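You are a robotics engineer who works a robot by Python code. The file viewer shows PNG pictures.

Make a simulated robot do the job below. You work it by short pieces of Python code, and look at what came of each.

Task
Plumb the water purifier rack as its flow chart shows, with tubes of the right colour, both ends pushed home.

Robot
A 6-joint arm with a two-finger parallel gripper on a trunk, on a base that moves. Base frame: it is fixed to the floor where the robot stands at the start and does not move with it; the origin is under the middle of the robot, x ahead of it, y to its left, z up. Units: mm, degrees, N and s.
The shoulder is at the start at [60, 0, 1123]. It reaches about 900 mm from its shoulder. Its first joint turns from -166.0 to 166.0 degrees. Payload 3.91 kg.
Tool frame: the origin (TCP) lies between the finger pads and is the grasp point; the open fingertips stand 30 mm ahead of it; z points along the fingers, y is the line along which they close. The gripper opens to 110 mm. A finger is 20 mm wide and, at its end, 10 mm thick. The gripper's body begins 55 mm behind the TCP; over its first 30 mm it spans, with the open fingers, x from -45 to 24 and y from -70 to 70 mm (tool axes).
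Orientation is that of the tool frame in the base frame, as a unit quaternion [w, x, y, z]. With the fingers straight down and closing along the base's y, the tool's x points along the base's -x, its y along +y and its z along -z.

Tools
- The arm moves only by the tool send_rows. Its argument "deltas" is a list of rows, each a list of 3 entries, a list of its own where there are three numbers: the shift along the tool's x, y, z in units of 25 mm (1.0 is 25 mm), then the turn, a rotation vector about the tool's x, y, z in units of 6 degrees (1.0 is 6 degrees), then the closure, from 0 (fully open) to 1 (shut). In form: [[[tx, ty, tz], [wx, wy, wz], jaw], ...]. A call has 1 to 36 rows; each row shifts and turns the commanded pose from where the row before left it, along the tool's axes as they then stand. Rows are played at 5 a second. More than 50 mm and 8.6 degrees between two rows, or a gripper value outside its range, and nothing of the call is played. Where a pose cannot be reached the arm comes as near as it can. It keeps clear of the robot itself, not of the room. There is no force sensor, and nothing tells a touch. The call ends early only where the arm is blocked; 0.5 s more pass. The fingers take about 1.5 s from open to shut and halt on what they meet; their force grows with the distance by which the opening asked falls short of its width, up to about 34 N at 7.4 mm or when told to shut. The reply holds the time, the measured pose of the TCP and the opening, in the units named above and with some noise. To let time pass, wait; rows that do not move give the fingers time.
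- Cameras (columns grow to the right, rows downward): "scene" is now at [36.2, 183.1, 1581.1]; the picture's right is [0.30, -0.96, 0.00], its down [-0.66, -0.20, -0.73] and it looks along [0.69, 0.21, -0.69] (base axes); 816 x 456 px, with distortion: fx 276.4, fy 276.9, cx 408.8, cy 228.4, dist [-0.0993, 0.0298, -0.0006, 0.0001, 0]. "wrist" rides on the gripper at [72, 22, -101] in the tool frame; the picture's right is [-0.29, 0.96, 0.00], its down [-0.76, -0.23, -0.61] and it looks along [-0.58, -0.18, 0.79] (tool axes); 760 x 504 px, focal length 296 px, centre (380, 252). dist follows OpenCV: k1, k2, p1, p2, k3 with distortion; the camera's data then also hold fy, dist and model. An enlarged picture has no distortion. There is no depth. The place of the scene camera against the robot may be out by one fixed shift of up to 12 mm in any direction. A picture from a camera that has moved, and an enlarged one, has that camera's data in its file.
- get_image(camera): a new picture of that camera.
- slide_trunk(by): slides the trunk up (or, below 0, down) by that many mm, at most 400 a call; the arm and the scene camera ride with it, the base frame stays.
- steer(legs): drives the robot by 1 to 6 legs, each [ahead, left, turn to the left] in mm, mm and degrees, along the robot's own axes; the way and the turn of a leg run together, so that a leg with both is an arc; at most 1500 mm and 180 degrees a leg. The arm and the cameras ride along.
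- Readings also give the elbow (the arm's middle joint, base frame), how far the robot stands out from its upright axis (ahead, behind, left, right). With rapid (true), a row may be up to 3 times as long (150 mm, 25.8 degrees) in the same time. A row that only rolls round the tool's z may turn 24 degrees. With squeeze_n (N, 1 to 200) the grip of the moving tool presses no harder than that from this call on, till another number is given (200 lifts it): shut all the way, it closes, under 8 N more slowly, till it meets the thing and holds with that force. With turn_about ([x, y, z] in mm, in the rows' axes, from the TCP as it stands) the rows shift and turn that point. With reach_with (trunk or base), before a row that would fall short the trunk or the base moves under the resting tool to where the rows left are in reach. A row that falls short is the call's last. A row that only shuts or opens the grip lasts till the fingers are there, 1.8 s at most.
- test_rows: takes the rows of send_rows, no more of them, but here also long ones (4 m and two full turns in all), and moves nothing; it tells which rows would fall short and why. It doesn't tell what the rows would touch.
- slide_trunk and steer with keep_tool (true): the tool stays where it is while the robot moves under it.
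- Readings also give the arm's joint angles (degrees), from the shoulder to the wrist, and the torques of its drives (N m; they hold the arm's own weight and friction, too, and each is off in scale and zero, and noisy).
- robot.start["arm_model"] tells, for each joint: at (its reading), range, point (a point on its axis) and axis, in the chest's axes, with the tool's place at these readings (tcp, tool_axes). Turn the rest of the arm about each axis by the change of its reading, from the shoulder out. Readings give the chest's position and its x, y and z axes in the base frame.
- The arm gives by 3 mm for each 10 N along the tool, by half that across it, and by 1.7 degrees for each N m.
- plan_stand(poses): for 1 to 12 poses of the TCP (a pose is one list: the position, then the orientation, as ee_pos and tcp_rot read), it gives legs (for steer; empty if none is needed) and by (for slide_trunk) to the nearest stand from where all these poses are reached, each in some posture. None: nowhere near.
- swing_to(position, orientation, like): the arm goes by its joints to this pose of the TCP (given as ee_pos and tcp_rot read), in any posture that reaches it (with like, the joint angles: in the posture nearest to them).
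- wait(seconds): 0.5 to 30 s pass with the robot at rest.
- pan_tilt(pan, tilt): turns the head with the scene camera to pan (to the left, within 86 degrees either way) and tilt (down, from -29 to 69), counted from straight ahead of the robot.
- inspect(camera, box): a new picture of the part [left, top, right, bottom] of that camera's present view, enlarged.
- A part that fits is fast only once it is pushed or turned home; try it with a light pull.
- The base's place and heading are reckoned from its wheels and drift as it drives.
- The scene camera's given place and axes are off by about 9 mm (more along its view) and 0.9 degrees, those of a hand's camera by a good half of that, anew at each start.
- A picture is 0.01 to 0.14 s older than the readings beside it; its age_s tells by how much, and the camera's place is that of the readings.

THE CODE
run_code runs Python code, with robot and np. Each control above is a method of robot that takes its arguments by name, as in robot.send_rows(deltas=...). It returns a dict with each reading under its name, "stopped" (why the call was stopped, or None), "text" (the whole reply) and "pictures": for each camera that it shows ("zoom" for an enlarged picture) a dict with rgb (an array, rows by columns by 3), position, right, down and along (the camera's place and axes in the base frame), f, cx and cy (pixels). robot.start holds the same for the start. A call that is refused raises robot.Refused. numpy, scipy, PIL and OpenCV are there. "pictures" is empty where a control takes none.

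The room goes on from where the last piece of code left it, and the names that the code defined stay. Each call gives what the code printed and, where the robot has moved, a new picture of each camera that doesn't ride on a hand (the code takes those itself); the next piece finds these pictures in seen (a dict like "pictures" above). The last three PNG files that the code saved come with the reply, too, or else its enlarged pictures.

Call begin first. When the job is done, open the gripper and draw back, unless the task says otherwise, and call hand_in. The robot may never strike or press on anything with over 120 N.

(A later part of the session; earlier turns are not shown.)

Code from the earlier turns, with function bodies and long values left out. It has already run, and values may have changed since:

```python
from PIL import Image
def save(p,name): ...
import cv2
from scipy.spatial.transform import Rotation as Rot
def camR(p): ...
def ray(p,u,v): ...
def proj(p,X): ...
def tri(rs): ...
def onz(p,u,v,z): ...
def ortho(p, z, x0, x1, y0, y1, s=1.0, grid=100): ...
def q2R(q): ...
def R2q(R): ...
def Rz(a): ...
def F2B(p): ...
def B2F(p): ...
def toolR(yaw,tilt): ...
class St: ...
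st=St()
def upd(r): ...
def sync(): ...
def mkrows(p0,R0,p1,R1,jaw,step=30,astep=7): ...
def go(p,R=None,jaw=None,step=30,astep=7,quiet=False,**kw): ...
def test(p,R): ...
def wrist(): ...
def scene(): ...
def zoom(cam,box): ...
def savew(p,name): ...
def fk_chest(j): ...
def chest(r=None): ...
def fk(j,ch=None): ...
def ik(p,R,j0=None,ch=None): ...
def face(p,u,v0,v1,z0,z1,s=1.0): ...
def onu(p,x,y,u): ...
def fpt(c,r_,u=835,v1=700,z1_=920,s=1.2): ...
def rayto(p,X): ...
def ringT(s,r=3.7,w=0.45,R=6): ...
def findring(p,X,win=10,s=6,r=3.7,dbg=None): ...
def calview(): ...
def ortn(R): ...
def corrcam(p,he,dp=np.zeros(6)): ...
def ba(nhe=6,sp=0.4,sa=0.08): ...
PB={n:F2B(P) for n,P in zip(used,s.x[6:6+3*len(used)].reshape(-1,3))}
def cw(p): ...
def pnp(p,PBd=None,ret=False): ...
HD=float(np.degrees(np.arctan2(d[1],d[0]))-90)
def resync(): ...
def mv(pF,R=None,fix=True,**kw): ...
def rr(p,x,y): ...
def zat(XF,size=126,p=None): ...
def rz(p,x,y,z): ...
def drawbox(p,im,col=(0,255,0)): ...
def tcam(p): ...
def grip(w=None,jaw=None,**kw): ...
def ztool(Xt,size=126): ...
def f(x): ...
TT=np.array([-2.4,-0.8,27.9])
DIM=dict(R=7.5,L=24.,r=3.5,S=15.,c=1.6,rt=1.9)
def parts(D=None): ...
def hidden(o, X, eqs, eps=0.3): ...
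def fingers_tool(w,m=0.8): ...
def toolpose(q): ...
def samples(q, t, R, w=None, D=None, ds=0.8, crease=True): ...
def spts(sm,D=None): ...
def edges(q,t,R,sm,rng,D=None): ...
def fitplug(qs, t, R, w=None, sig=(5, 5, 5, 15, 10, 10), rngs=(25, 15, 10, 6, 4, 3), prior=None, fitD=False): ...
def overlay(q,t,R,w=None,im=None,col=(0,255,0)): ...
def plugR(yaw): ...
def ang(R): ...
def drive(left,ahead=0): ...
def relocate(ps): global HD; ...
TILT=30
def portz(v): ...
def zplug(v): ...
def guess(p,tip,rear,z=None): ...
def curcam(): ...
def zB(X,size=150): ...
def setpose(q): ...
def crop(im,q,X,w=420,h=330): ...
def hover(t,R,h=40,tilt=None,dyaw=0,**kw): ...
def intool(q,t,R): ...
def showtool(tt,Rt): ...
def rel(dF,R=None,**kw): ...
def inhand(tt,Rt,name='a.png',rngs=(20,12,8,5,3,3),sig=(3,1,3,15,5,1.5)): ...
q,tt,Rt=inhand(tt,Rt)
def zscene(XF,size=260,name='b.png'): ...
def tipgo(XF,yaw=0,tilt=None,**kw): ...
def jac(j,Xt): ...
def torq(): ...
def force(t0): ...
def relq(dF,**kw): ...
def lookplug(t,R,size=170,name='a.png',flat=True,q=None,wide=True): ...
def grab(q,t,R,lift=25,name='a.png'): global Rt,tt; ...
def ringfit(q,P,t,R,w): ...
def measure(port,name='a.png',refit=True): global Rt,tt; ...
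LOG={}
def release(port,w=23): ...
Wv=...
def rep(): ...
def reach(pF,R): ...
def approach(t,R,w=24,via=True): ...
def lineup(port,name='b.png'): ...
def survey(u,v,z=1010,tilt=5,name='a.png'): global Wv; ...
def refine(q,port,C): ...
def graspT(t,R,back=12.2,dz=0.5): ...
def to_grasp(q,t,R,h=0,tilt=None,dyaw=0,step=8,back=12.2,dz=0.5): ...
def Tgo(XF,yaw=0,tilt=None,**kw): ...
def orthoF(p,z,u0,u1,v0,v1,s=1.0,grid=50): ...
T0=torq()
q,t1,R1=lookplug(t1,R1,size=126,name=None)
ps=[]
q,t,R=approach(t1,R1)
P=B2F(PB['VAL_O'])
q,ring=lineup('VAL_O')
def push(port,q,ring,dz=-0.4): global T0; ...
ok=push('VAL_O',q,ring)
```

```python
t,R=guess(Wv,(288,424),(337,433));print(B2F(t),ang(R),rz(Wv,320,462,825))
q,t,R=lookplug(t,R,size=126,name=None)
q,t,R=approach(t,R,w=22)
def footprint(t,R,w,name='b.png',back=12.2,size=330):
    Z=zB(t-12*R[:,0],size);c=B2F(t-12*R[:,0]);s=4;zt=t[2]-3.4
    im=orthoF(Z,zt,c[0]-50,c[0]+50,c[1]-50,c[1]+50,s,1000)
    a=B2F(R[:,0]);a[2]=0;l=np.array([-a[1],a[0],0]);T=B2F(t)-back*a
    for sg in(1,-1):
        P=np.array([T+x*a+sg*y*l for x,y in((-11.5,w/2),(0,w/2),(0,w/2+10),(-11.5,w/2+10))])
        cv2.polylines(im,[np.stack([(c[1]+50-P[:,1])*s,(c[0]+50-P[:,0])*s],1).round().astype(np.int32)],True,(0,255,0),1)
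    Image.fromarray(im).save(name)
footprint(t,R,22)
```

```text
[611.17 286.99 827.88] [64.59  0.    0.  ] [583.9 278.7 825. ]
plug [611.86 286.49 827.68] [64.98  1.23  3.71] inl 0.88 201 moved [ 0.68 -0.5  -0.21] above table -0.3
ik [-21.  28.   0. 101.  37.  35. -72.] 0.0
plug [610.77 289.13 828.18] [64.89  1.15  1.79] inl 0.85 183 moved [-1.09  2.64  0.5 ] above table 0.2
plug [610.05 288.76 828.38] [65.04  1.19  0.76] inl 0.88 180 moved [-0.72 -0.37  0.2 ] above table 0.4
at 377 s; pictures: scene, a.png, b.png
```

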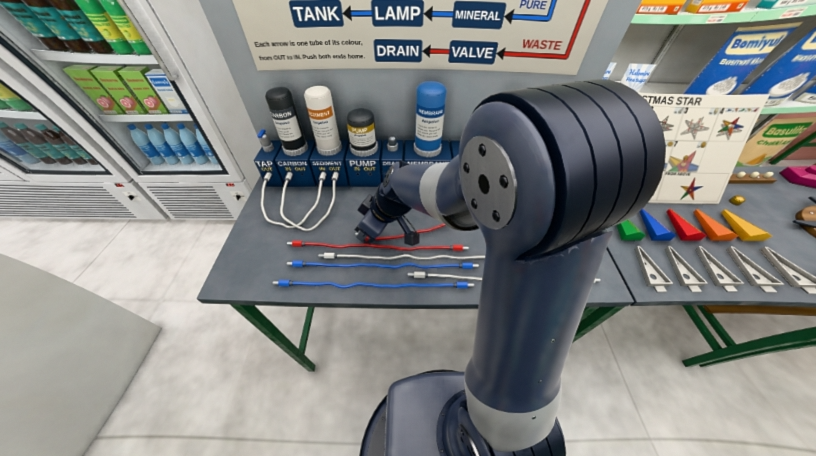

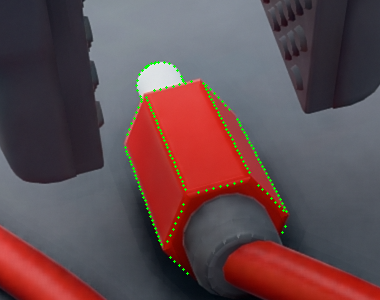

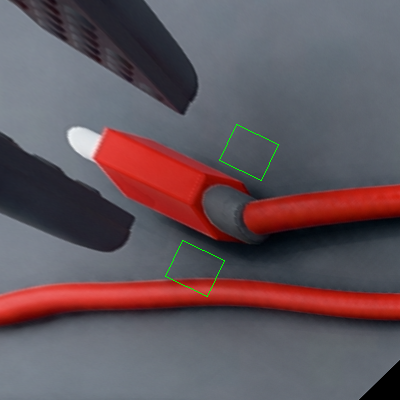

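```python
def grab(q,t,R,lift=25,name=None,side=0):
    global tt,Rt
    T0=torq()
    to_grasp(q,t+side*np.cross([0,0,1],R[:,0]),R,h=0,step=4);print('F down',force(T0))
    q,t,R=lookplug(t,R,name=None,wide=False);tt,Rt=intool(q,t,R);showtool(tt,Rt)
    print('grip',grip(jaw=1.0))
    rel([0,0,lift],step=8)
    tt[1]=TT[1]
    q,tt,Rt=inhand(tt,Rt,name=name)
grab(q,t,R,side=-2.3)
P=B2F(PB['DRAIN_I'])
tipgo([700,255,890],30,step=15,astep=5)
tipgo(P+[-32,6,12],0,step=15,astep=5)
q,ring=lineup('DRAIN_I');savew(wrist(),'c.png')
```

```text
F down [-1.69 -1.61 -0.45]
plug [608.08 289.77 828.17] [65.06  0.89  0.54] inl 0.88 138 moved [-1.97  1.01 -0.21] above table 0.2
  in hand: front-T (fwd,left,up) [10.7   2.96 -1.09] yaw,pitch [-0.2  1.2]
grip 13.6
inhand inl 0.91 82 dx [ 0.98  0.06  0.73  0.01 -0.46  0.68] w 13.6
  in hand: front-T (fwd,left,up) [11.67  0.05 -0.34] yaw,pitch [0.5 1.6]
inhand inl 0.89 81 dx [ 0.1   0.03 -0.09 -0.13 -0.27  0.22] w 13.6
  in hand: front-T (fwd,left,up) [11.78  0.08 -0.43] yaw,pitch [0.7 1.9]
tip-port(model) [-13.95   4.94  -1.07] ring-model [0.   2.22 0.57] 35 0.01 ang [0.48 1.62 0.46]
refine 7 [ 0.27 -1.77 -0.48] ee [ 0.25 -0.71 -1.12] tip-ring [-13.76   2.72  -1.71]
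at 385 s; pictures: scene, b.png, c.png
```

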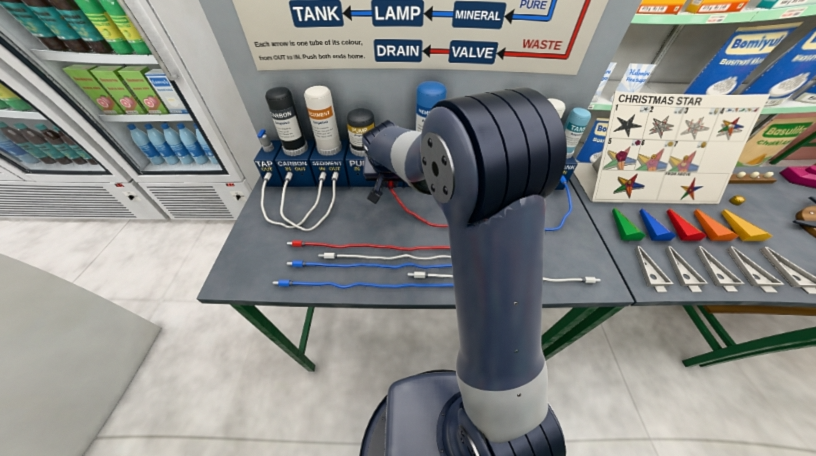

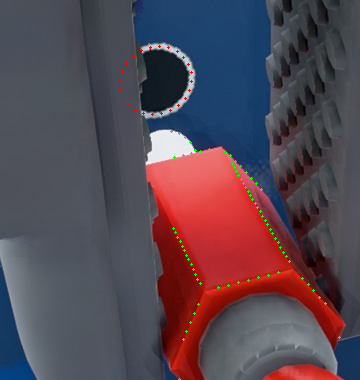

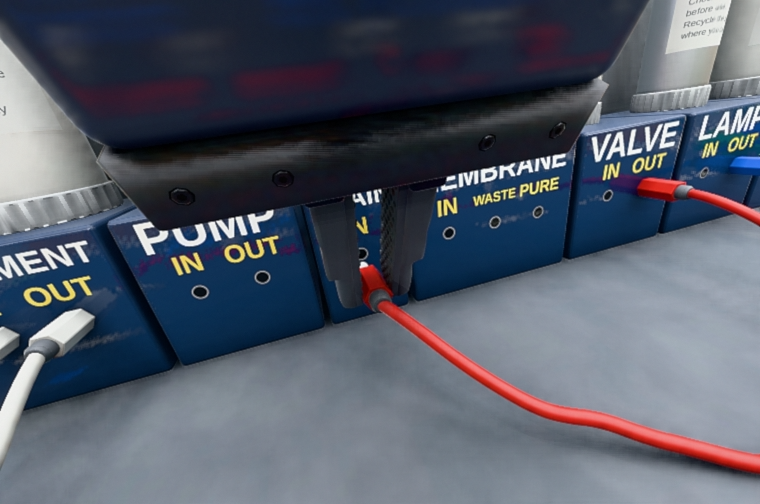

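```python
t1,R1=guess(Wv,(602,375),(560,386));print(B2F(t1),ang(R1))
ok=push('DRAIN_I',q,ring,dz=-0.2);print(ok)
if ok:
    release('DRAIN_I');survey(580,80,1000,0,'c.png')
    q,t,R=lookplug(t1,R1,size=126,name=None)
    q,t,R=approach(t,R,w=23);footprint(t,R,23)
```

```text
[576.03  31.89 828.89] [-93.71   0.     0.  ]
push [(1, -0.2), (5, 0.9), (8, 3.9), (10, 3.1), (12, 3.5), (14, 6.4), (16, 9.2), (18, 11.3), (20, 8.9), (22, 12.6), (23.5, 16.0), (25.0, 20.1)] [20.14  0.22  1.13] depth 16.3 detent True
pull [-8.51 -0.6   2.72] rest [-1.63 -2.79  1.54]
True
plug [576.83  34.05 828.85] [-90.99   1.18  -3.4 ] inl 0.93 203 moved [ 0.8   2.15 -0.03] above table 0.0
ik [-19.  30.   0.  96. -30.  68. 126.] 0.0
plug [573.95  31.59 827.97] [-90.92   0.95   2.75] inl 0.89 185 moved [-2.88 -2.45 -0.89] above table -0.9
plug [573.52  31.85 827.71] [-90.96   0.89   2.62] inl 0.9 181 moved [-0.43  0.26 -0.26] above table -1.1
at 406 s; pictures: scene, c.png, a.png, b.png
```

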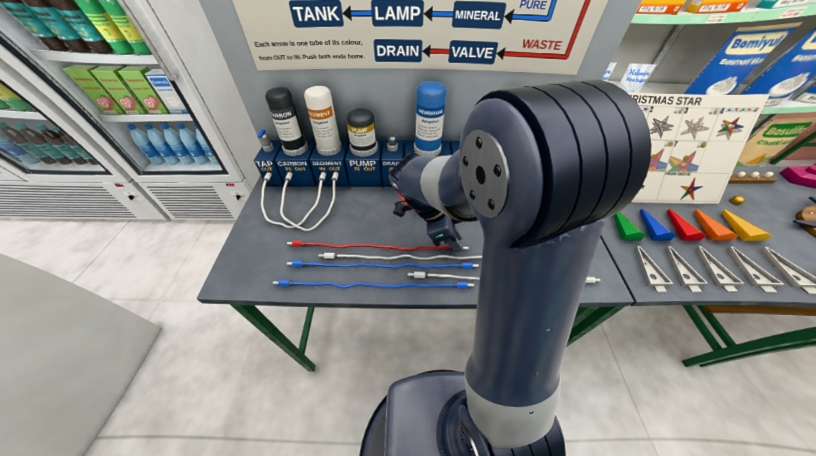

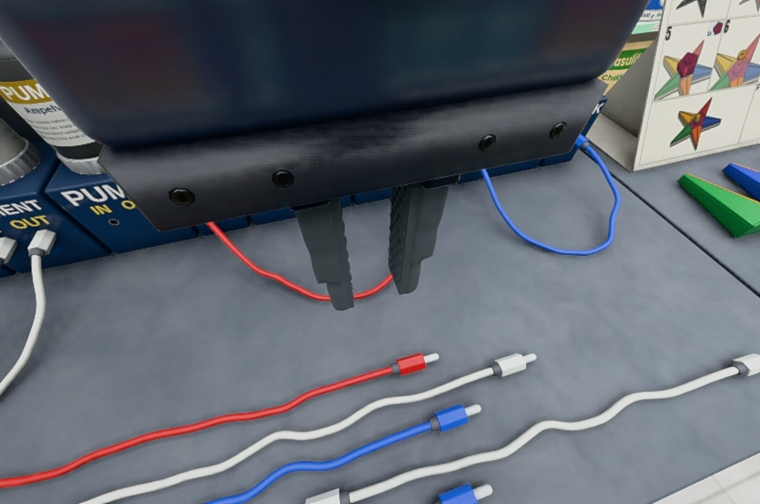

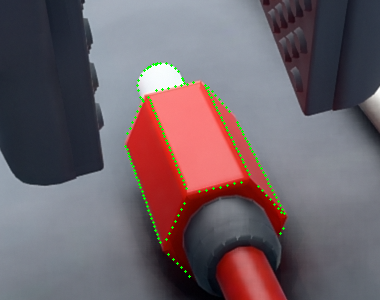

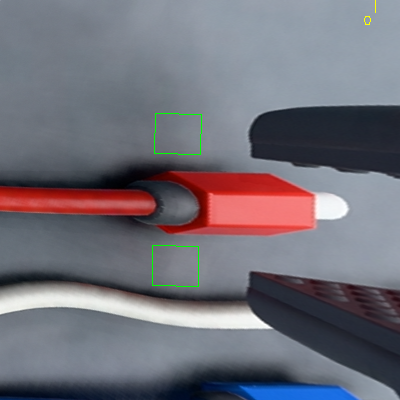

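```python
grab(q,t,R,side=1)
P=B2F(PB['VAL_I'])
tipgo([640,0,915],-80,step=15,astep=5)
tipgo([715,-35,925],-60,step=15,astep=5)
tipgo(P+[-32,5,30],0,step=15,astep=5)
q,ring=lineup('VAL_I');savew(wrist(),'c.png')
```

```text
F down [-0.73  0.32  0.49]
plug [573.17  30.85 828.87] [-91.     0.67   1.78] inl 0.82 170 moved [-0.35 -1.    1.16] above table 0.0
  in hand: front-T (fwd,left,up) [11.8  -1.03 -0.09] yaw,pitch [-0.2  0.9]
grip 13.3
inhand inl 0.82 77 dx [-0.25 -0.17  0.21 -1.61  1.02 -0.1 ] w 13.3
  in hand: front-T (fwd,left,up) [11.55 -0.17  0.12] yaw,pitch [-0.3 -0.1]
inhand inl 0.89 78 dx [-0.21 -0.08  0.05 -0.13 -0.42 -0.23] w 13.3
  in hand: front-T (fwd,left,up) [11.34 -0.25  0.16] yaw,pitch [-0.5  0.3]
tip-port(model) [-15.83   4.18   1.81] ring-model [0.   1.19 1.84] 38 0.04 ang [-0.77  0.42  0.24]
refine 6 [-0.06 -0.78 -0.78] ee [ 0.61 -0.02 -0.35] tip-ring [-16.27   3.06   0.23]
at 417 s; pictures: scene, b.png, c.png
```

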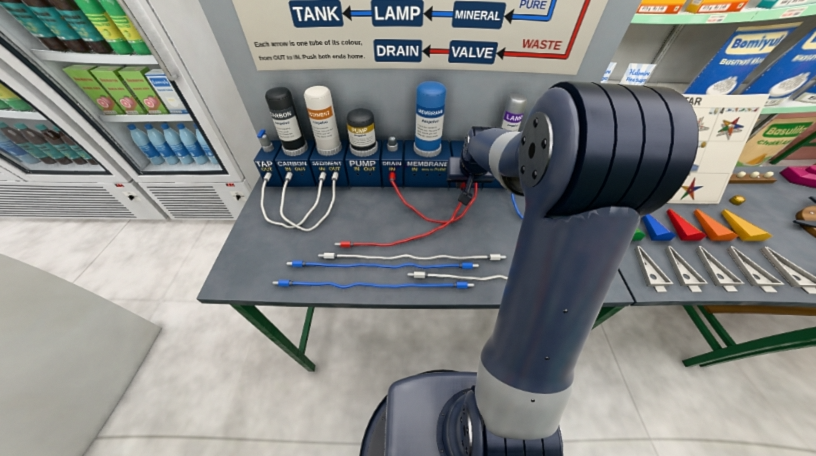

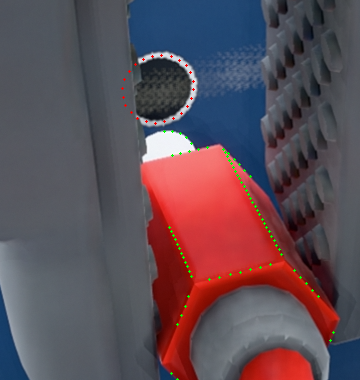

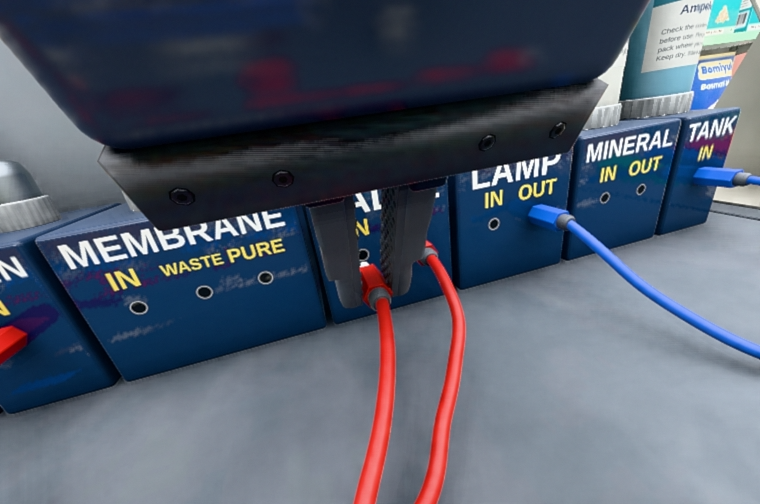

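```python
ok=push('VAL_I',q,ring,dz=-0.3);print(ok)
if ok: release('VAL_I');survey(590,240,1010,0)
```

```text
push [(1, -0.5), (5, -0.1), (8, 2.1), (10, 3.8), (12, 3.3), (14, 4.6), (16, 7.6), (18, 9.9), (20, 9.4), (22, 8.7), (23.5, 12.7), (25.0, 14.8), (26.5, 19.7)] [19.72  0.82  0.67] depth 18.0 detent True
pull [-9.    1.12  3.41] rest [-1.59  0.96  2.32]
True
at 433 s; pictures: scene, a.png
```

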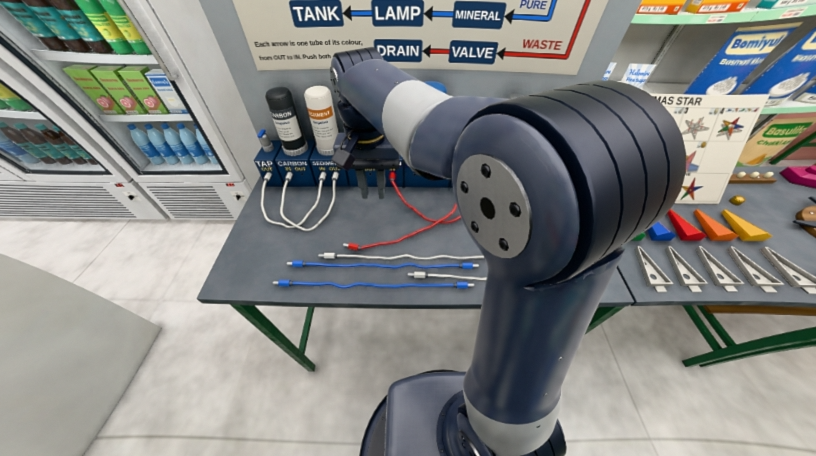

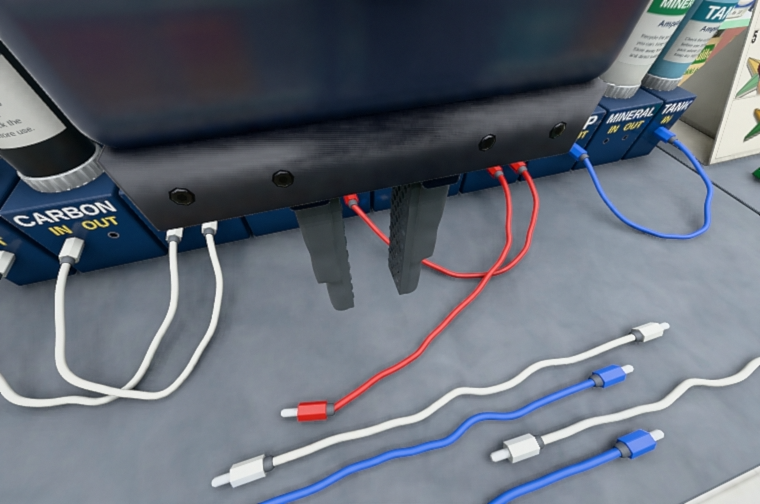

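```python
t,R=guess(Wv,(281,413),(332,409));print(B2F(t),ang(R))
q,t,R=lookplug(t,R,size=126,name=None)
q,t,R=approach(t,R,w=23);footprint(t,R,23)
```

```text
[578.39 310.02 827.78] [77.43  0.    0.  ]
plug [579.   310.17 827.5 ] [77.3   0.95  3.89] inl 0.89 202 moved [ 0.62  0.15 -0.28] above table -0.3
ik [-23.  28.   0. 101.  39.  40. -82.] 0.0
plug [577.48 315.09 827.78] [77.25  1.3   2.39] inl 0.89 183 moved [-1.52  4.92  0.28] above table -0.0
plug [578.63 313.06 828.37] [77.5   1.2   1.59] inl 0.85 181 moved [ 1.15 -2.03  0.59] above table 0.6
at 438 s; pictures: scene, a.png, b.png
```

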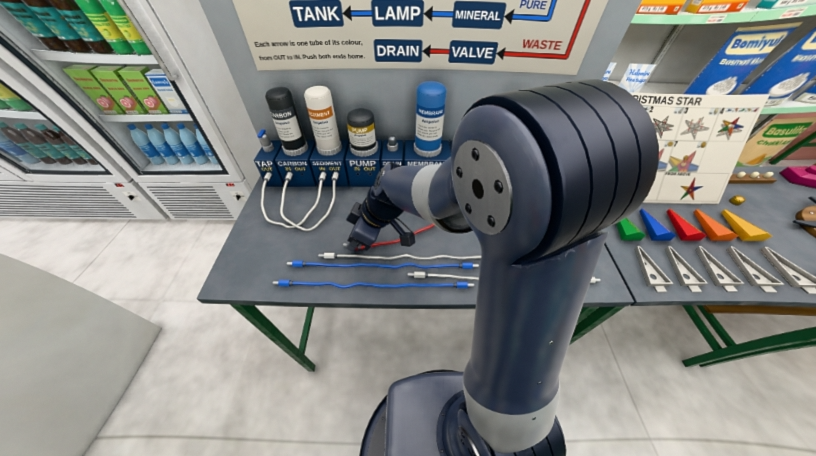

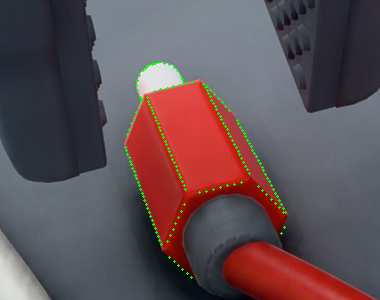

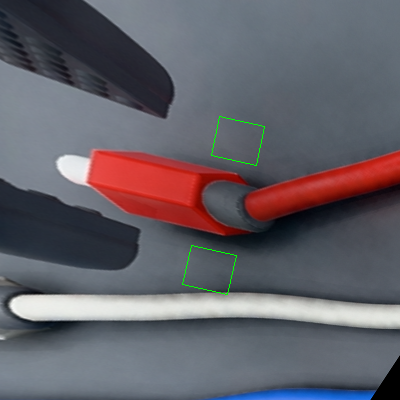

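```python
grab(q,t,R,side=-1.5)
P=B2F(PB['MEM_W'])
tipgo([670,245,905],45,step=15,astep=5)
tipgo([735,160,910],15,step=15,astep=5)
tipgo(P+[-32,5,20],0,step=15,astep=5)
q,ring=lineup('MEM_W');savew(wrist(),'c.png')
```

```text
F down [-0.49 -0.06 -0.21]
plug [576.77 313.8  829.31] [77.21  0.6   0.7 ] inl 0.89 165 moved [-1.86  0.74  0.93] above table 1.5
  in hand: front-T (fwd,left,up) [12.04  0.98 -0.91] yaw,pitch [-0.5  0.4]
grip 13.3
inhand inl 0.88 76 dx [ 0.06 -0.24  0.6  -0.61 -0.06  0.12] w 13.3
  in hand: front-T (fwd,left,up) [12.1  -0.25 -0.31] yaw,pitch [-0.3  0.4]
inhand inl 0.86 77 dx [-0.09  0.08  0.02  0.14  0.01  0.29] w 13.3
  in hand: front-T (fwd,left,up) [12.   -0.17 -0.29] yaw,pitch [-0.   0.4]
tip-port(model) [-15.45   3.52   0.78] ring-model [ 0.   -0.2   0.37] 38 0.0 ang [0.44 0.75 0.47]
refine 4 [-0.35  0.41 -0.08] ee [-1.57  1.43  0.04] tip-ring [-15.86   3.8    0.6 ]
at 448 s; pictures: scene, b.png, c.png
```

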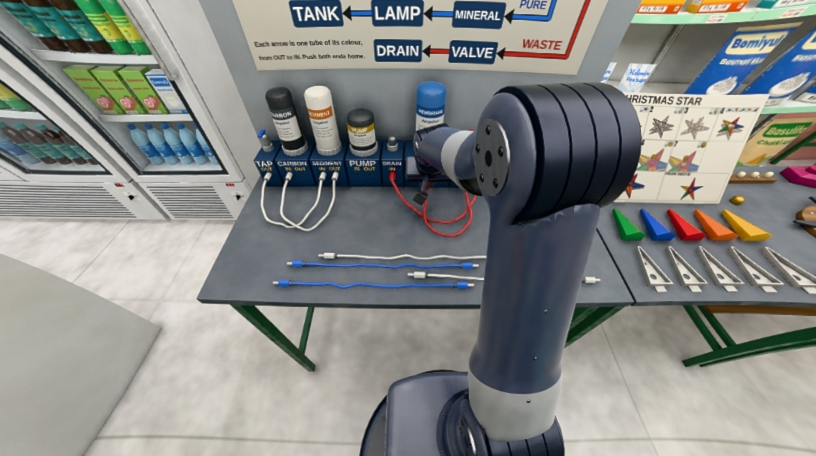

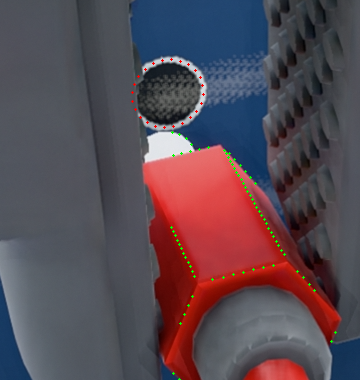

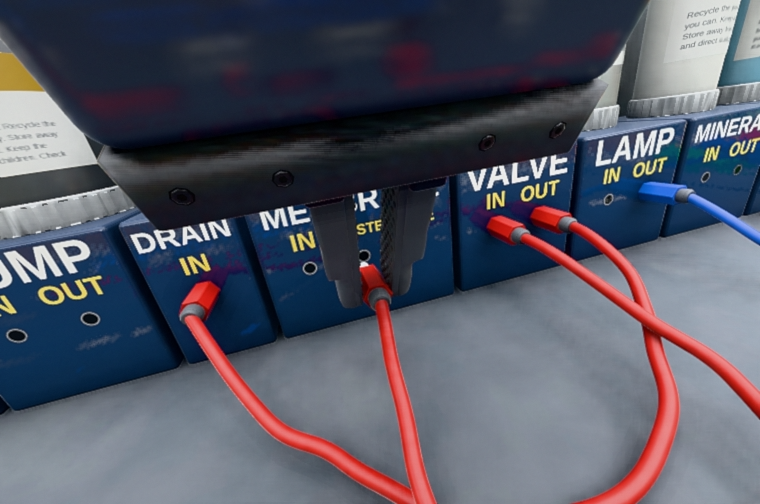

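```python
t1,R1=guess(Wv,(211,483),(270,463));print(B2F(t1),ang(R1))
ok=push('MEM_W',q,ring,dz=-0.3);print(ok)
if ok:
    release('MEM_W');mv([620,60,1010],toolR(0,20));drive(260)
    ps=[]
    for p_ in([700,430,945],[700,340,945],[700,220,945]):
        mv(p_,toolR(0,30));ps.append(cw(wrist()))
    relocate(ps)
    survey(560,330,1000,0,'c.png')
    q,t,R=lookplug(t1,R1,size=140,name=None)
    q,t,R=approach(t,R,w=22);footprint(t,R,22)
```

```text
[548.43 365.56 827.59] [89.72  0.    0.  ]
push [(1, -0.4), (5, 0.7), (8, 3.0), (10, 2.8), (12, 3.0), (14, 5.4), (16, 8.3), (18, 11.0), (20, 9.3), (22, 9.9), (23.5, 13.0), (25.0, 17.3), (26.5, 19.6)] [19.58  2.    2.02] depth 18.1 detent True
pull [-6.54  1.58  3.56] rest [1.07 1.7  2.07]
True
base [-22.8, 319.9, 28.5] chest F [132.5  292.31 925.4 ] None
reloc [-1.13  0.46  0.26] -0.08 14 rms 0.5 ['CARB_O', 'LAMP_I', 'MEM_I', 'MEM_P', 'PUMP_I', 'PUMP_O']
reloc [-0. -0.  0.] 0.0 14 rms 0.5 ['CARB_O', 'LAMP_I', 'MEM_I', 'MEM_P', 'PUMP_I', 'PUMP_O']
plug [546.6  367.47 827.65] [90.43 -0.02  2.93] inl 0.9 196 moved [-1.34  1.18  0.06] above table -0.3
ik [   9.   24.    0.  106.   35.   60. -120.] 0.0
plug [545.3  371.48 828.06] [90.47  1.33  1.01] inl 0.83 183 moved [-1.3   4.01  0.41] above table 0.2
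plug [544.98 370.64 827.68] [90.42  0.81  0.46] inl 0.9 179 moved [-0.32 -0.84 -0.37] above table -0.2
at 477 s; pictures: scene, c.png, a.png, b.png
```

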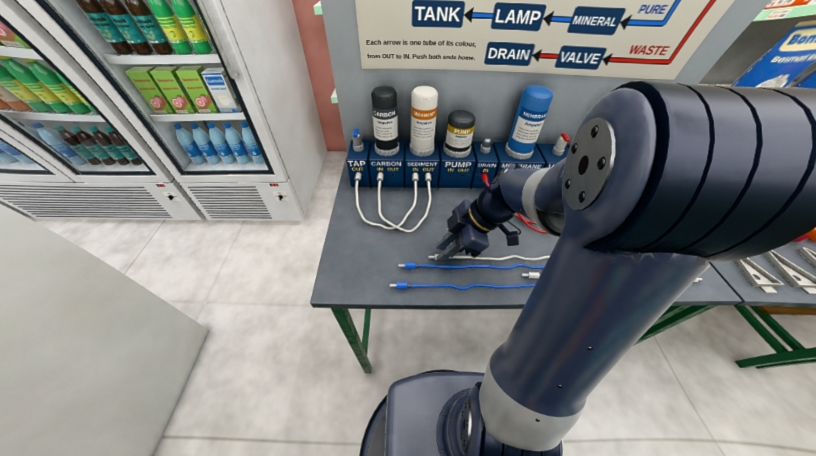

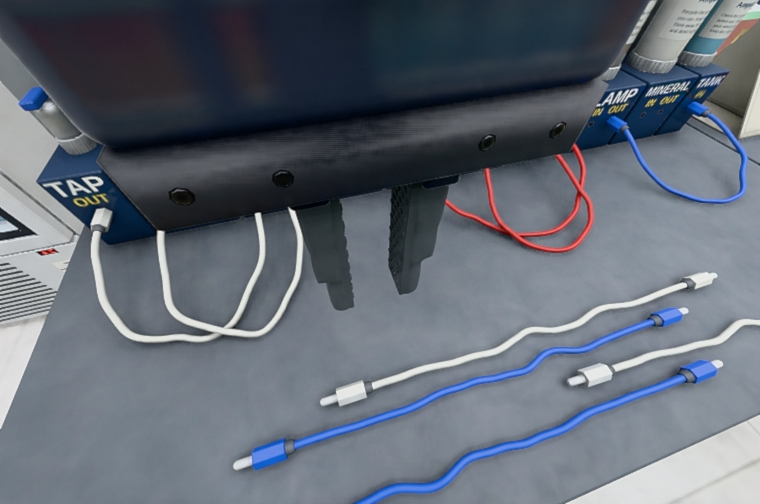

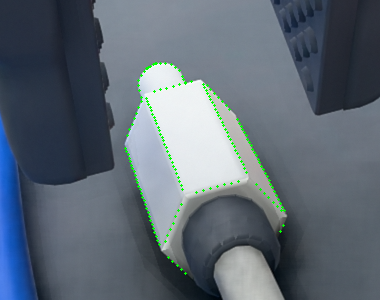

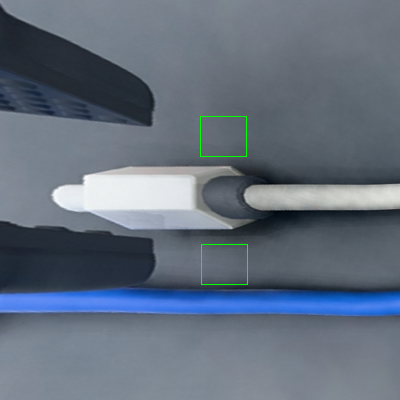

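```python
grab(q,t,R,side=-1.5)
P=B2F(PB['CARB_O'])
tipgo([620,410,925],80,step=15,astep=5)
tipgo([715,500,935],60,step=15,astep=5)
tipgo(P+[-32,3,35],0,step=15,astep=5)
q,ring=lineup('CARB_O');savew(wrist(),'c.png')
```

```text
F down [-0.53  0.21 -0.59]
plug [545.92 370.34 828.5 ] [90.32  0.7   0.35] inl 0.85 157 moved [ 0.94 -0.3   0.82] above table 0.6
  in hand: front-T (fwd,left,up) [12.3   1.49 -0.63] yaw,pitch [-0.1  0.7]
grip 13.3
inhand inl 0.86 76 dx [ 0.13 -0.26  0.49 -1.72 -0.7   0.08] w 13.3
  in hand: front-T (fwd,left,up) [12.42 -0.27 -0.14] yaw,pitch [-0.   1.4]
inhand inl 0.81 74 dx [ 0.1   0.2  -0.07  0.89  0.87  0.01] w 13.3
  in hand: front-T (fwd,left,up) [12.53 -0.07 -0.22] yaw,pitch [-0.   0.5]
tip-port(model) [-15.16   3.32  -0.72] ring-model [0.   0.41 1.19] 35 0.0 ang [ 0.02  0.62 -0.35]
refine 3 [-0.09 -0.32 -0.66] ee [-0.34 -0.43 -1.02] tip-ring [-15.43   2.94  -1.76]
at 489 s; pictures: scene, b.png, c.png
```

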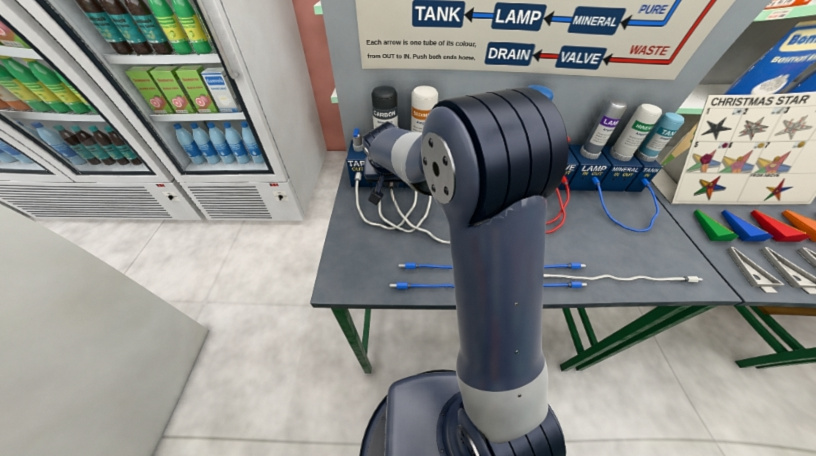

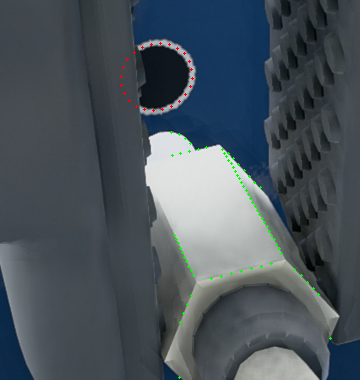

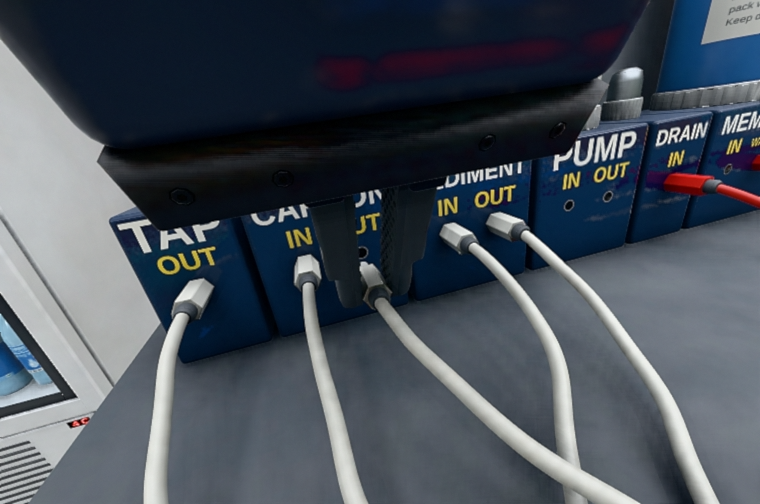

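```python
ok=push('CARB_O',q,ring,dz=-0.3);print(ok)
if ok: release('CARB_O');survey(590,290,1010,0)
```

```text
push [(1, -0.6), (5, 2.8), (8, 3.3), (10, 4.3), (12, 6.5), (14, 8.8), (16, 11.2), (18, 9.9), (20, 12.9), (22, 15.4), (23.5, 20.1)] [20.11 -1.89  1.09] depth 14.9 detent True
pull [-6.51 -2.5   2.97] rest [ 1.57 -2.43  1.1 ]
True
at 504 s; pictures: scene, a.png
```

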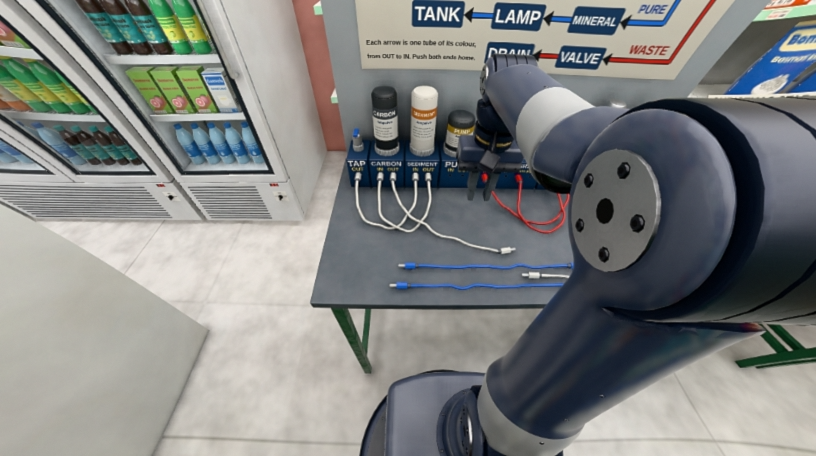

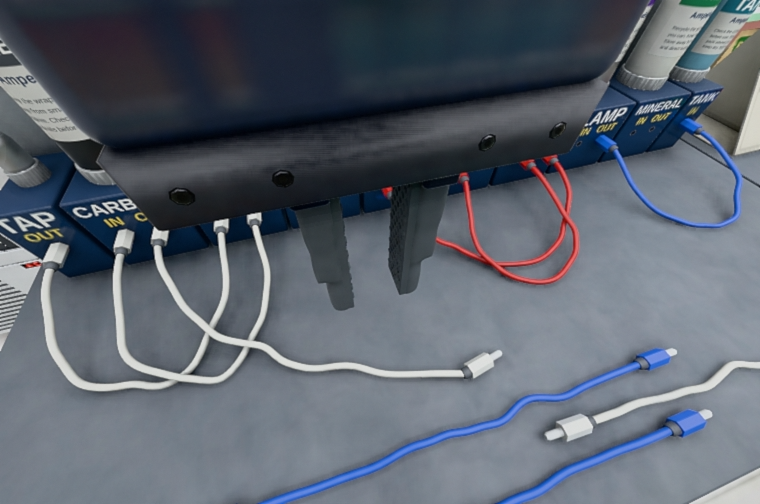

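```python
def okfit(q,t,R):
    tt_,Rt_=intool(q,t,R);e=toolR(-HD,TILT)@(tt_-TT)
    assert abs(e[1])<2.5 and abs(t[2]-zplug(B2F(t)[1]))<3.5 and abs(ang(R)[1])<4,(e,ang(R))
t,R=guess(Wv,(501,353),(467,372));print(B2F(t),ang(R))
q,t,R=lookplug(t,R,size=126,name=None)
q,t,R=approach(t,R,w=24);okfit(q,t,R)
grab(q,t,R)
P=B2F(PB['PUMP_I'])
tipgo([660,215,900],-50,step=15,astep=5)
tipgo([735,280,900],-20,step=15,astep=5)
tipgo(P+[-32,0,15],0,step=15,astep=5)
q,ring=lineup('PUMP_I');savew(wrist(),'c.png')
```

```text
[568.06 180.73 828.7 ] [-80.75   0.     0.  ]
plug [569.59 180.9  828.39] [-79.73   1.41  -2.36] inl 0.88 198 moved [ 1.53  0.17 -0.31] above table -0.3
ik [ -2.  24.   0. 107. -39.  52. 108.] 0.0
plug [566.9  181.11 826.85] [-79.71   0.72  -1.  ] inl 0.74 184 moved [-2.69  0.21 -1.55] above table -1.8
plug [568.93 178.81 827.45] [-79.57   1.1   -2.22] inl 0.79 178 moved [ 2.03 -2.29  0.6 ] above table -1.2
F down [-0.2  -0.2   0.09]
plug [569.09 179.43 827.67] [-79.54   0.96  -2.12] inl 0.75 170 moved [0.16 0.62 0.23] above table -1.0
  in hand: front-T (fwd,left,up) [10.95  0.11 -0.32] yaw,pitch [0. 1.]
grip 13.6
inhand inl 0.83 90 dx [-0.54 -0.21  0.47  1.81  0.29 -0.22] w 13.6
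  in hand: front-T (fwd,left,up) [10.4  -0.19  0.15] yaw,pitch [-0.2  0.8]
inhand inl 0.87 88 dx [-0.32 -0.03  0.1   0.21 -0.02 -0.28] w 13.6
  in hand: front-T (fwd,left,up) [10.07 -0.22  0.24] yaw,pitch [-0.5  0.8]
tip-port(model) [-14.99   5.5   -0.24] ring-model [ 0.    1.48 -0.7 ] 43 0.04 ang [-0.41  0.52  0.23]
refine 2 [ 0.24 -0.94  0.42] ee [-0.11 -0.46  1.76] tip-ring [-14.74   4.01   0.33]
at 519 s; pictures: scene, a.png, b.png, c.png
```

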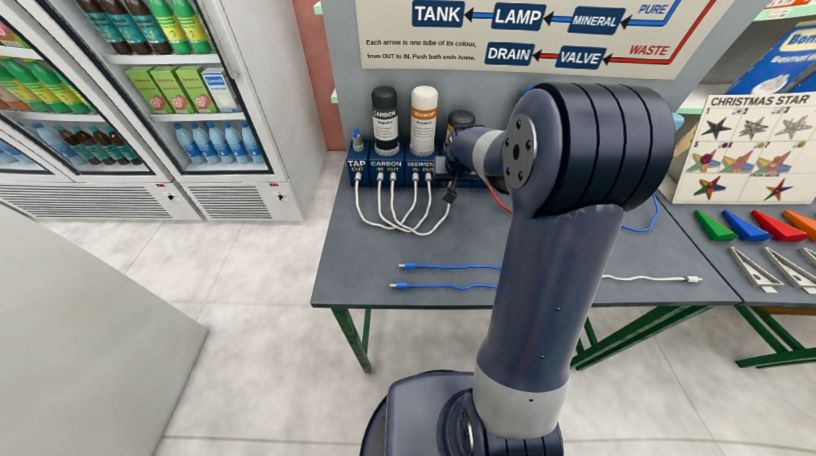

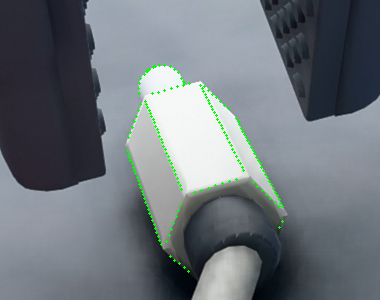

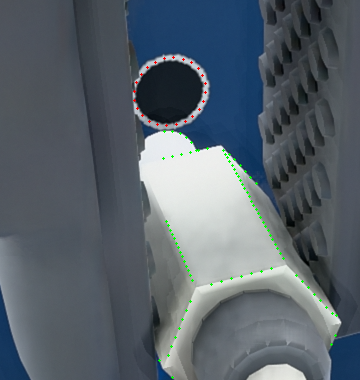

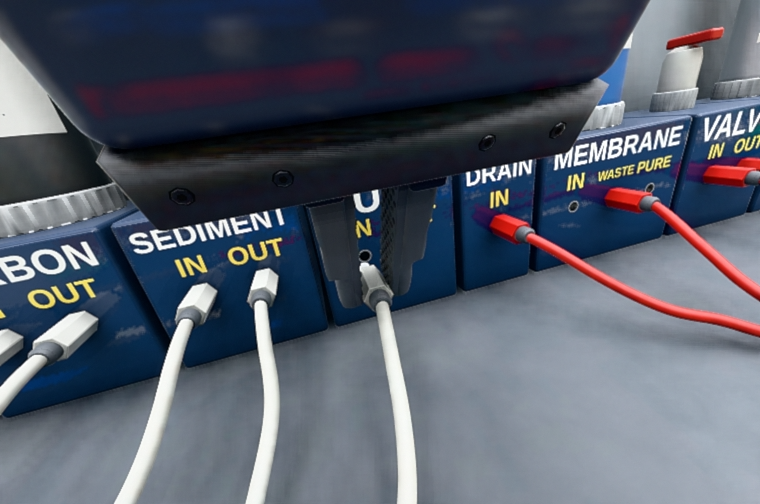

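```python
t1,R1=guess(Wv,(677,351),(637,363));print(B2F(t1),ang(R1))
ok=push('PUMP_I',q,ring,dz=-0.3);print(ok)
if ok:
    release('PUMP_I');mv([620,280,1010],toolR(0,20));drive(-260)
    ps=[]
    for p_ in([700,210,945],[700,20,945],[700,-130,945]):
        mv(p_,toolR(0,30));ps.append(cw(wrist()))
    relocate(ps)
    survey(540,60,1000,0,'c.png')
    q,t,R=lookplug(t1,R1,size=140,name=None)
    q,t,R=approach(t,R,w=23);footprint(t,R,23)
```

```text
[522.94  14.58 829.16] [-92.57   0.     0.  ]
push [(1, -0.8), (5, 0.6), (8, 3.0), (10, 2.8), (12, 5.5), (14, 7.5), (16, 10.4), (18, 9.5), (20, 9.2), (22, 15.1), (23.5, 17.6)] [17.59  1.    0.78] depth 15.9 detent True
pull [-6.09  0.85  4.16] rest [0.87 1.14 2.17]
True
base [98.6, 86.4, 28.4] chest F [131.56  32.52 925.4 ] None
reloc [-0.18  0.35 -0.61] 0.24 12 rms 0.68 ['LAMP_I', 'MEM_I', 'MEM_P', 'MIN_I', 'MIN_O', 'PUMP_O']
reloc [ 0. -0. -0.] -0.0 12 rms 0.68 ['LAMP_I', 'MEM_I', 'MEM_P', 'MIN_I', 'MIN_O', 'PUMP_O']
plug [524.22  14.27 828.87] [-90.01   1.23  -1.45] inl 0.89 201 moved [ 1.22  1.89 -0.29] above table 0.3
ik [-19.  23.   0. 107. -32.  64. 127.] 0.0
plug [521.14  14.52 827.6 ] [-89.98   0.52   3.44] inl 0.86 186 moved [-3.07  0.25 -1.27] above table -0.9
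plug [520.14  13.42 828.04] [-89.84   0.76   2.33] inl 0.89 181 moved [-1.01 -1.1   0.44] above table -0.5
at 549 s; pictures: scene, c.png, a.png, b.png
```

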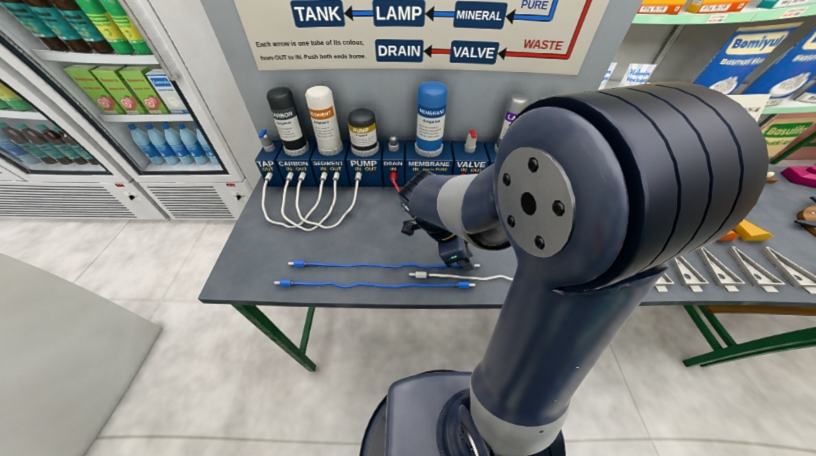

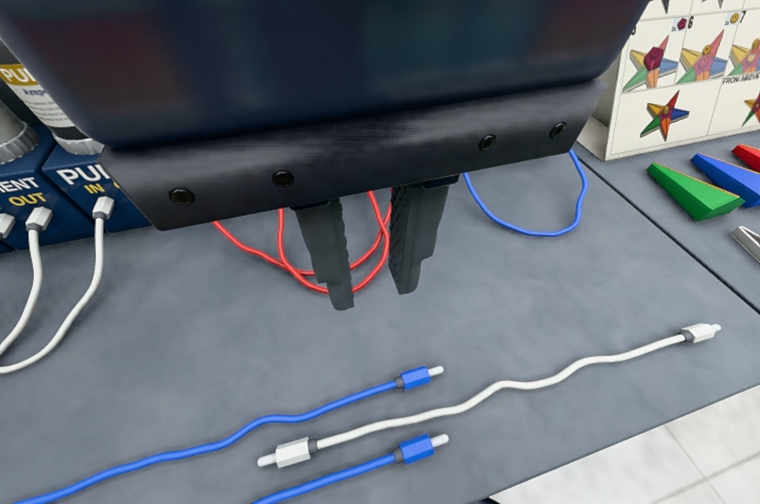

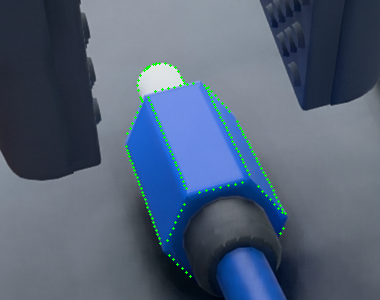

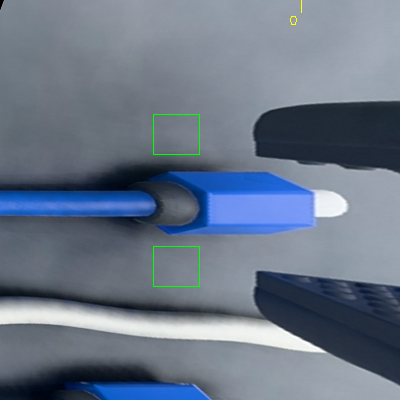

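```python
okfit(q,t,R);grab(q,t,R,side=1)
P=B2F(PB['MIN_O'])
tipgo([575,-100,890],-85,step=15,astep=5)
tipgo([640,-210,920],-75,step=15,astep=5)
tipgo([720,-245,930],-50,step=15,astep=5)
tipgo(P+[-32,3,35],0,step=15,astep=5)
q,ring=lineup('MIN_O');savew(wrist(),'c.png')
```

```text
F down [-0.1   0.21 -0.9 ]
plug [521.34  14.18 827.72] [-89.91   0.56   2.37] inl 0.86 170 moved [ 1.21  0.76 -0.33] above table -0.8
  in hand: front-T (fwd,left,up) [11.26 -1.08  0.32] yaw,pitch [-0.1  0.3]
grip 13.4
inhand inl 0.75 75 dx [ 0.38 -0.13  0.07 -3.18  0.92 -0.44] w 13.4
  in hand: front-T (fwd,left,up) [11.65 -0.13  0.39] yaw,pitch [-0.5 -0.6]
inhand inl 0.81 75 dx [ 0.14 -0.11 -0.1   0.05 -0.67 -0.21] w 13.4
  in hand: front-T (fwd,left,up) [11.78 -0.24  0.29] yaw,pitch [-0.7  0.1]
tip-port(model) [-12.96   6.05   0.38] ring-model [ 0.   -0.87 -0.25] 72 0.05 ang [-0.55  0.4  -0.61]
refine 3 [ 0.92  0.33 -0.28] ee [ 0.05 -1.19 -0.08] tip-ring [-11.96   6.75   0.19]
at 563 s; pictures: scene, b.png, c.png
```

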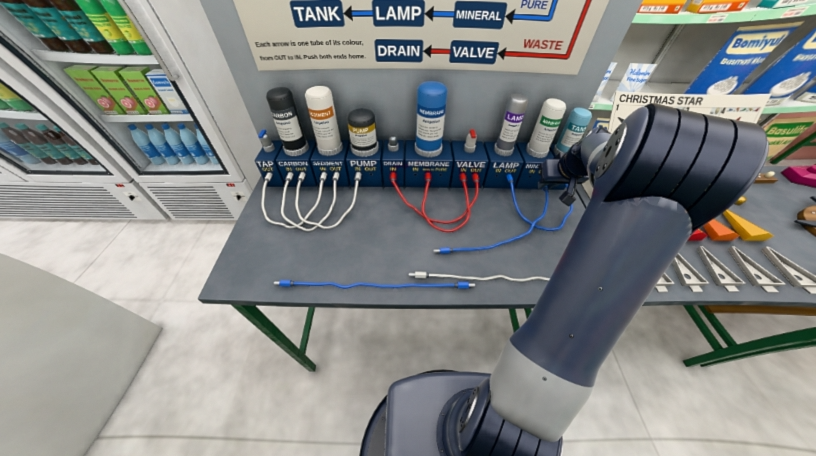

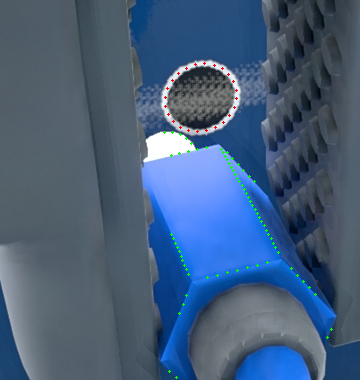

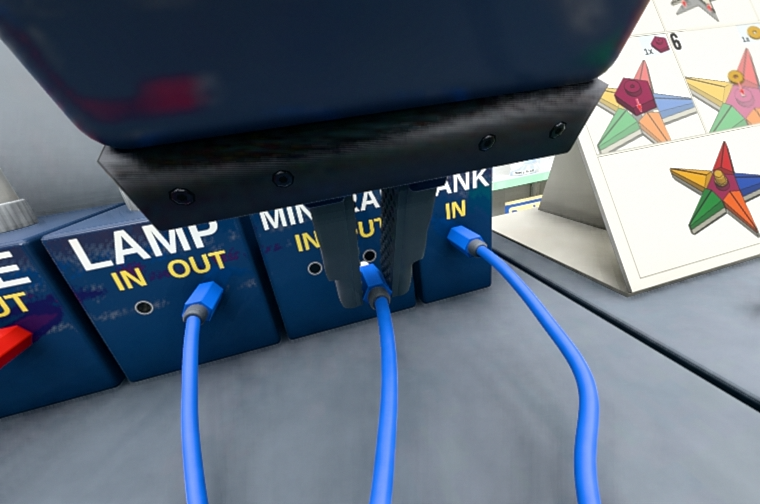

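```python
ok=push('MIN_O',q,ring,dz=-0.3);print(ok)
if ok: release('MIN_O');survey(570,20,1010,0)
```

```text
push [(1, -0.2), (5, 1.2), (8, 2.9), (10, 3.6), (12, 3.2), (14, 6.1), (16, 8.4), (18, 11.3), (20, 9.7), (22, 10.6), (23.5, 13.6), (25.0, 18.3)] [18.32  0.51  1.5 ] depth 17.1 detent True
pull [-8.34  2.41  2.79] rest [-0.04  1.82  1.27]
True
at 578 s; pictures: scene, a.png
```

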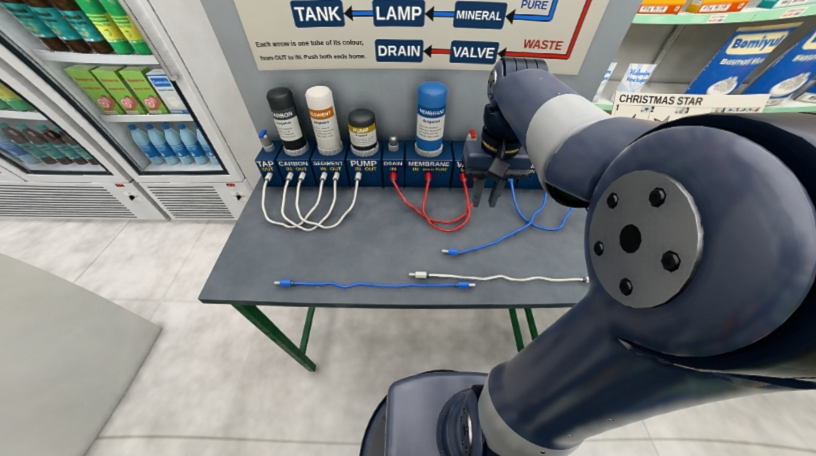

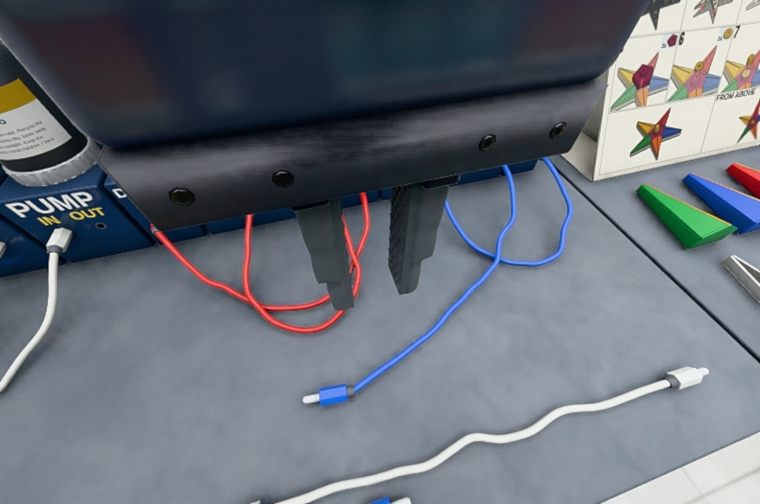

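```python
t,R=guess(Wv,(303,400),(353,391));print(B2F(t),ang(R))
q,t,R=lookplug(t,R,size=126,name=None)
q,t,R=approach(t,R,w=24);okfit(q,t,R)
grab(q,t,R)
P=B2F(PB['LAMP_I'])
tipgo([650,15,915],50,step=15,astep=5)
tipgo([730,-45,920],20,step=15,astep=5)
tipgo(P+[-32,5,28],0,step=15,astep=5)
q,ring=lineup('LAMP_I');savew(wrist(),'c.png')
```

```text
[562.39  71.16 828.32] [83.18  0.    0.  ]
plug [563.08  71.32 828.33] [83.63  0.53  1.02] inl 0.9 204 moved [0.68 0.16 0.01] above table -0.0
ik [  14.   25.    0.  105.   35.   60. -118.] 0.0
plug [562.96  73.82 828.14] [83.65  1.34  1.57] inl 0.81 184 moved [-0.12  2.49 -0.19] above table -0.2
plug [562.17  73.08 828.62] [83.75  1.13  1.58] inl 0.83 181 moved [-0.79 -0.74  0.48] above table 0.3
F down [-0.    0.43 -0.28]
plug [563.29  73.14 828.3 ] [83.59  0.61  0.49] inl 0.87 170 moved [ 1.12  0.06 -0.32] above table -0.1
  in hand: front-T (fwd,left,up) [12.54  0.01 -0.31] yaw,pitch [-0.5  0.2]
grip 13.5
inhand inl 0.93 78 dx [-0.27 -0.08 -0.54 -0.63  0.22  0.41] w 13.5
  in hand: front-T (fwd,left,up) [12.27 -0.08 -0.85] yaw,pitch [-0.1 -0. ]
inhand inl 0.81 78 dx [ 0.04  0.07 -0.05 -0.13 -0.39  0.38] w 13.5
  in hand: front-T (fwd,left,up) [12.32 -0.   -0.9 ] yaw,pitch [0.3 0.3]
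tip-port(model) [-15.67   4.44   0.52] ring-model [ 0.   -0.34  0.64] 46 0.05 ang [ 0.11  0.5  -0.47]
refine 2 [-0.23  0.08 -0.15] ee [-0.22 -0.41  0.2 ] tip-ring [-16.01   4.82   0.06]
at 594 s; pictures: scene, a.png, b.png, c.png
```

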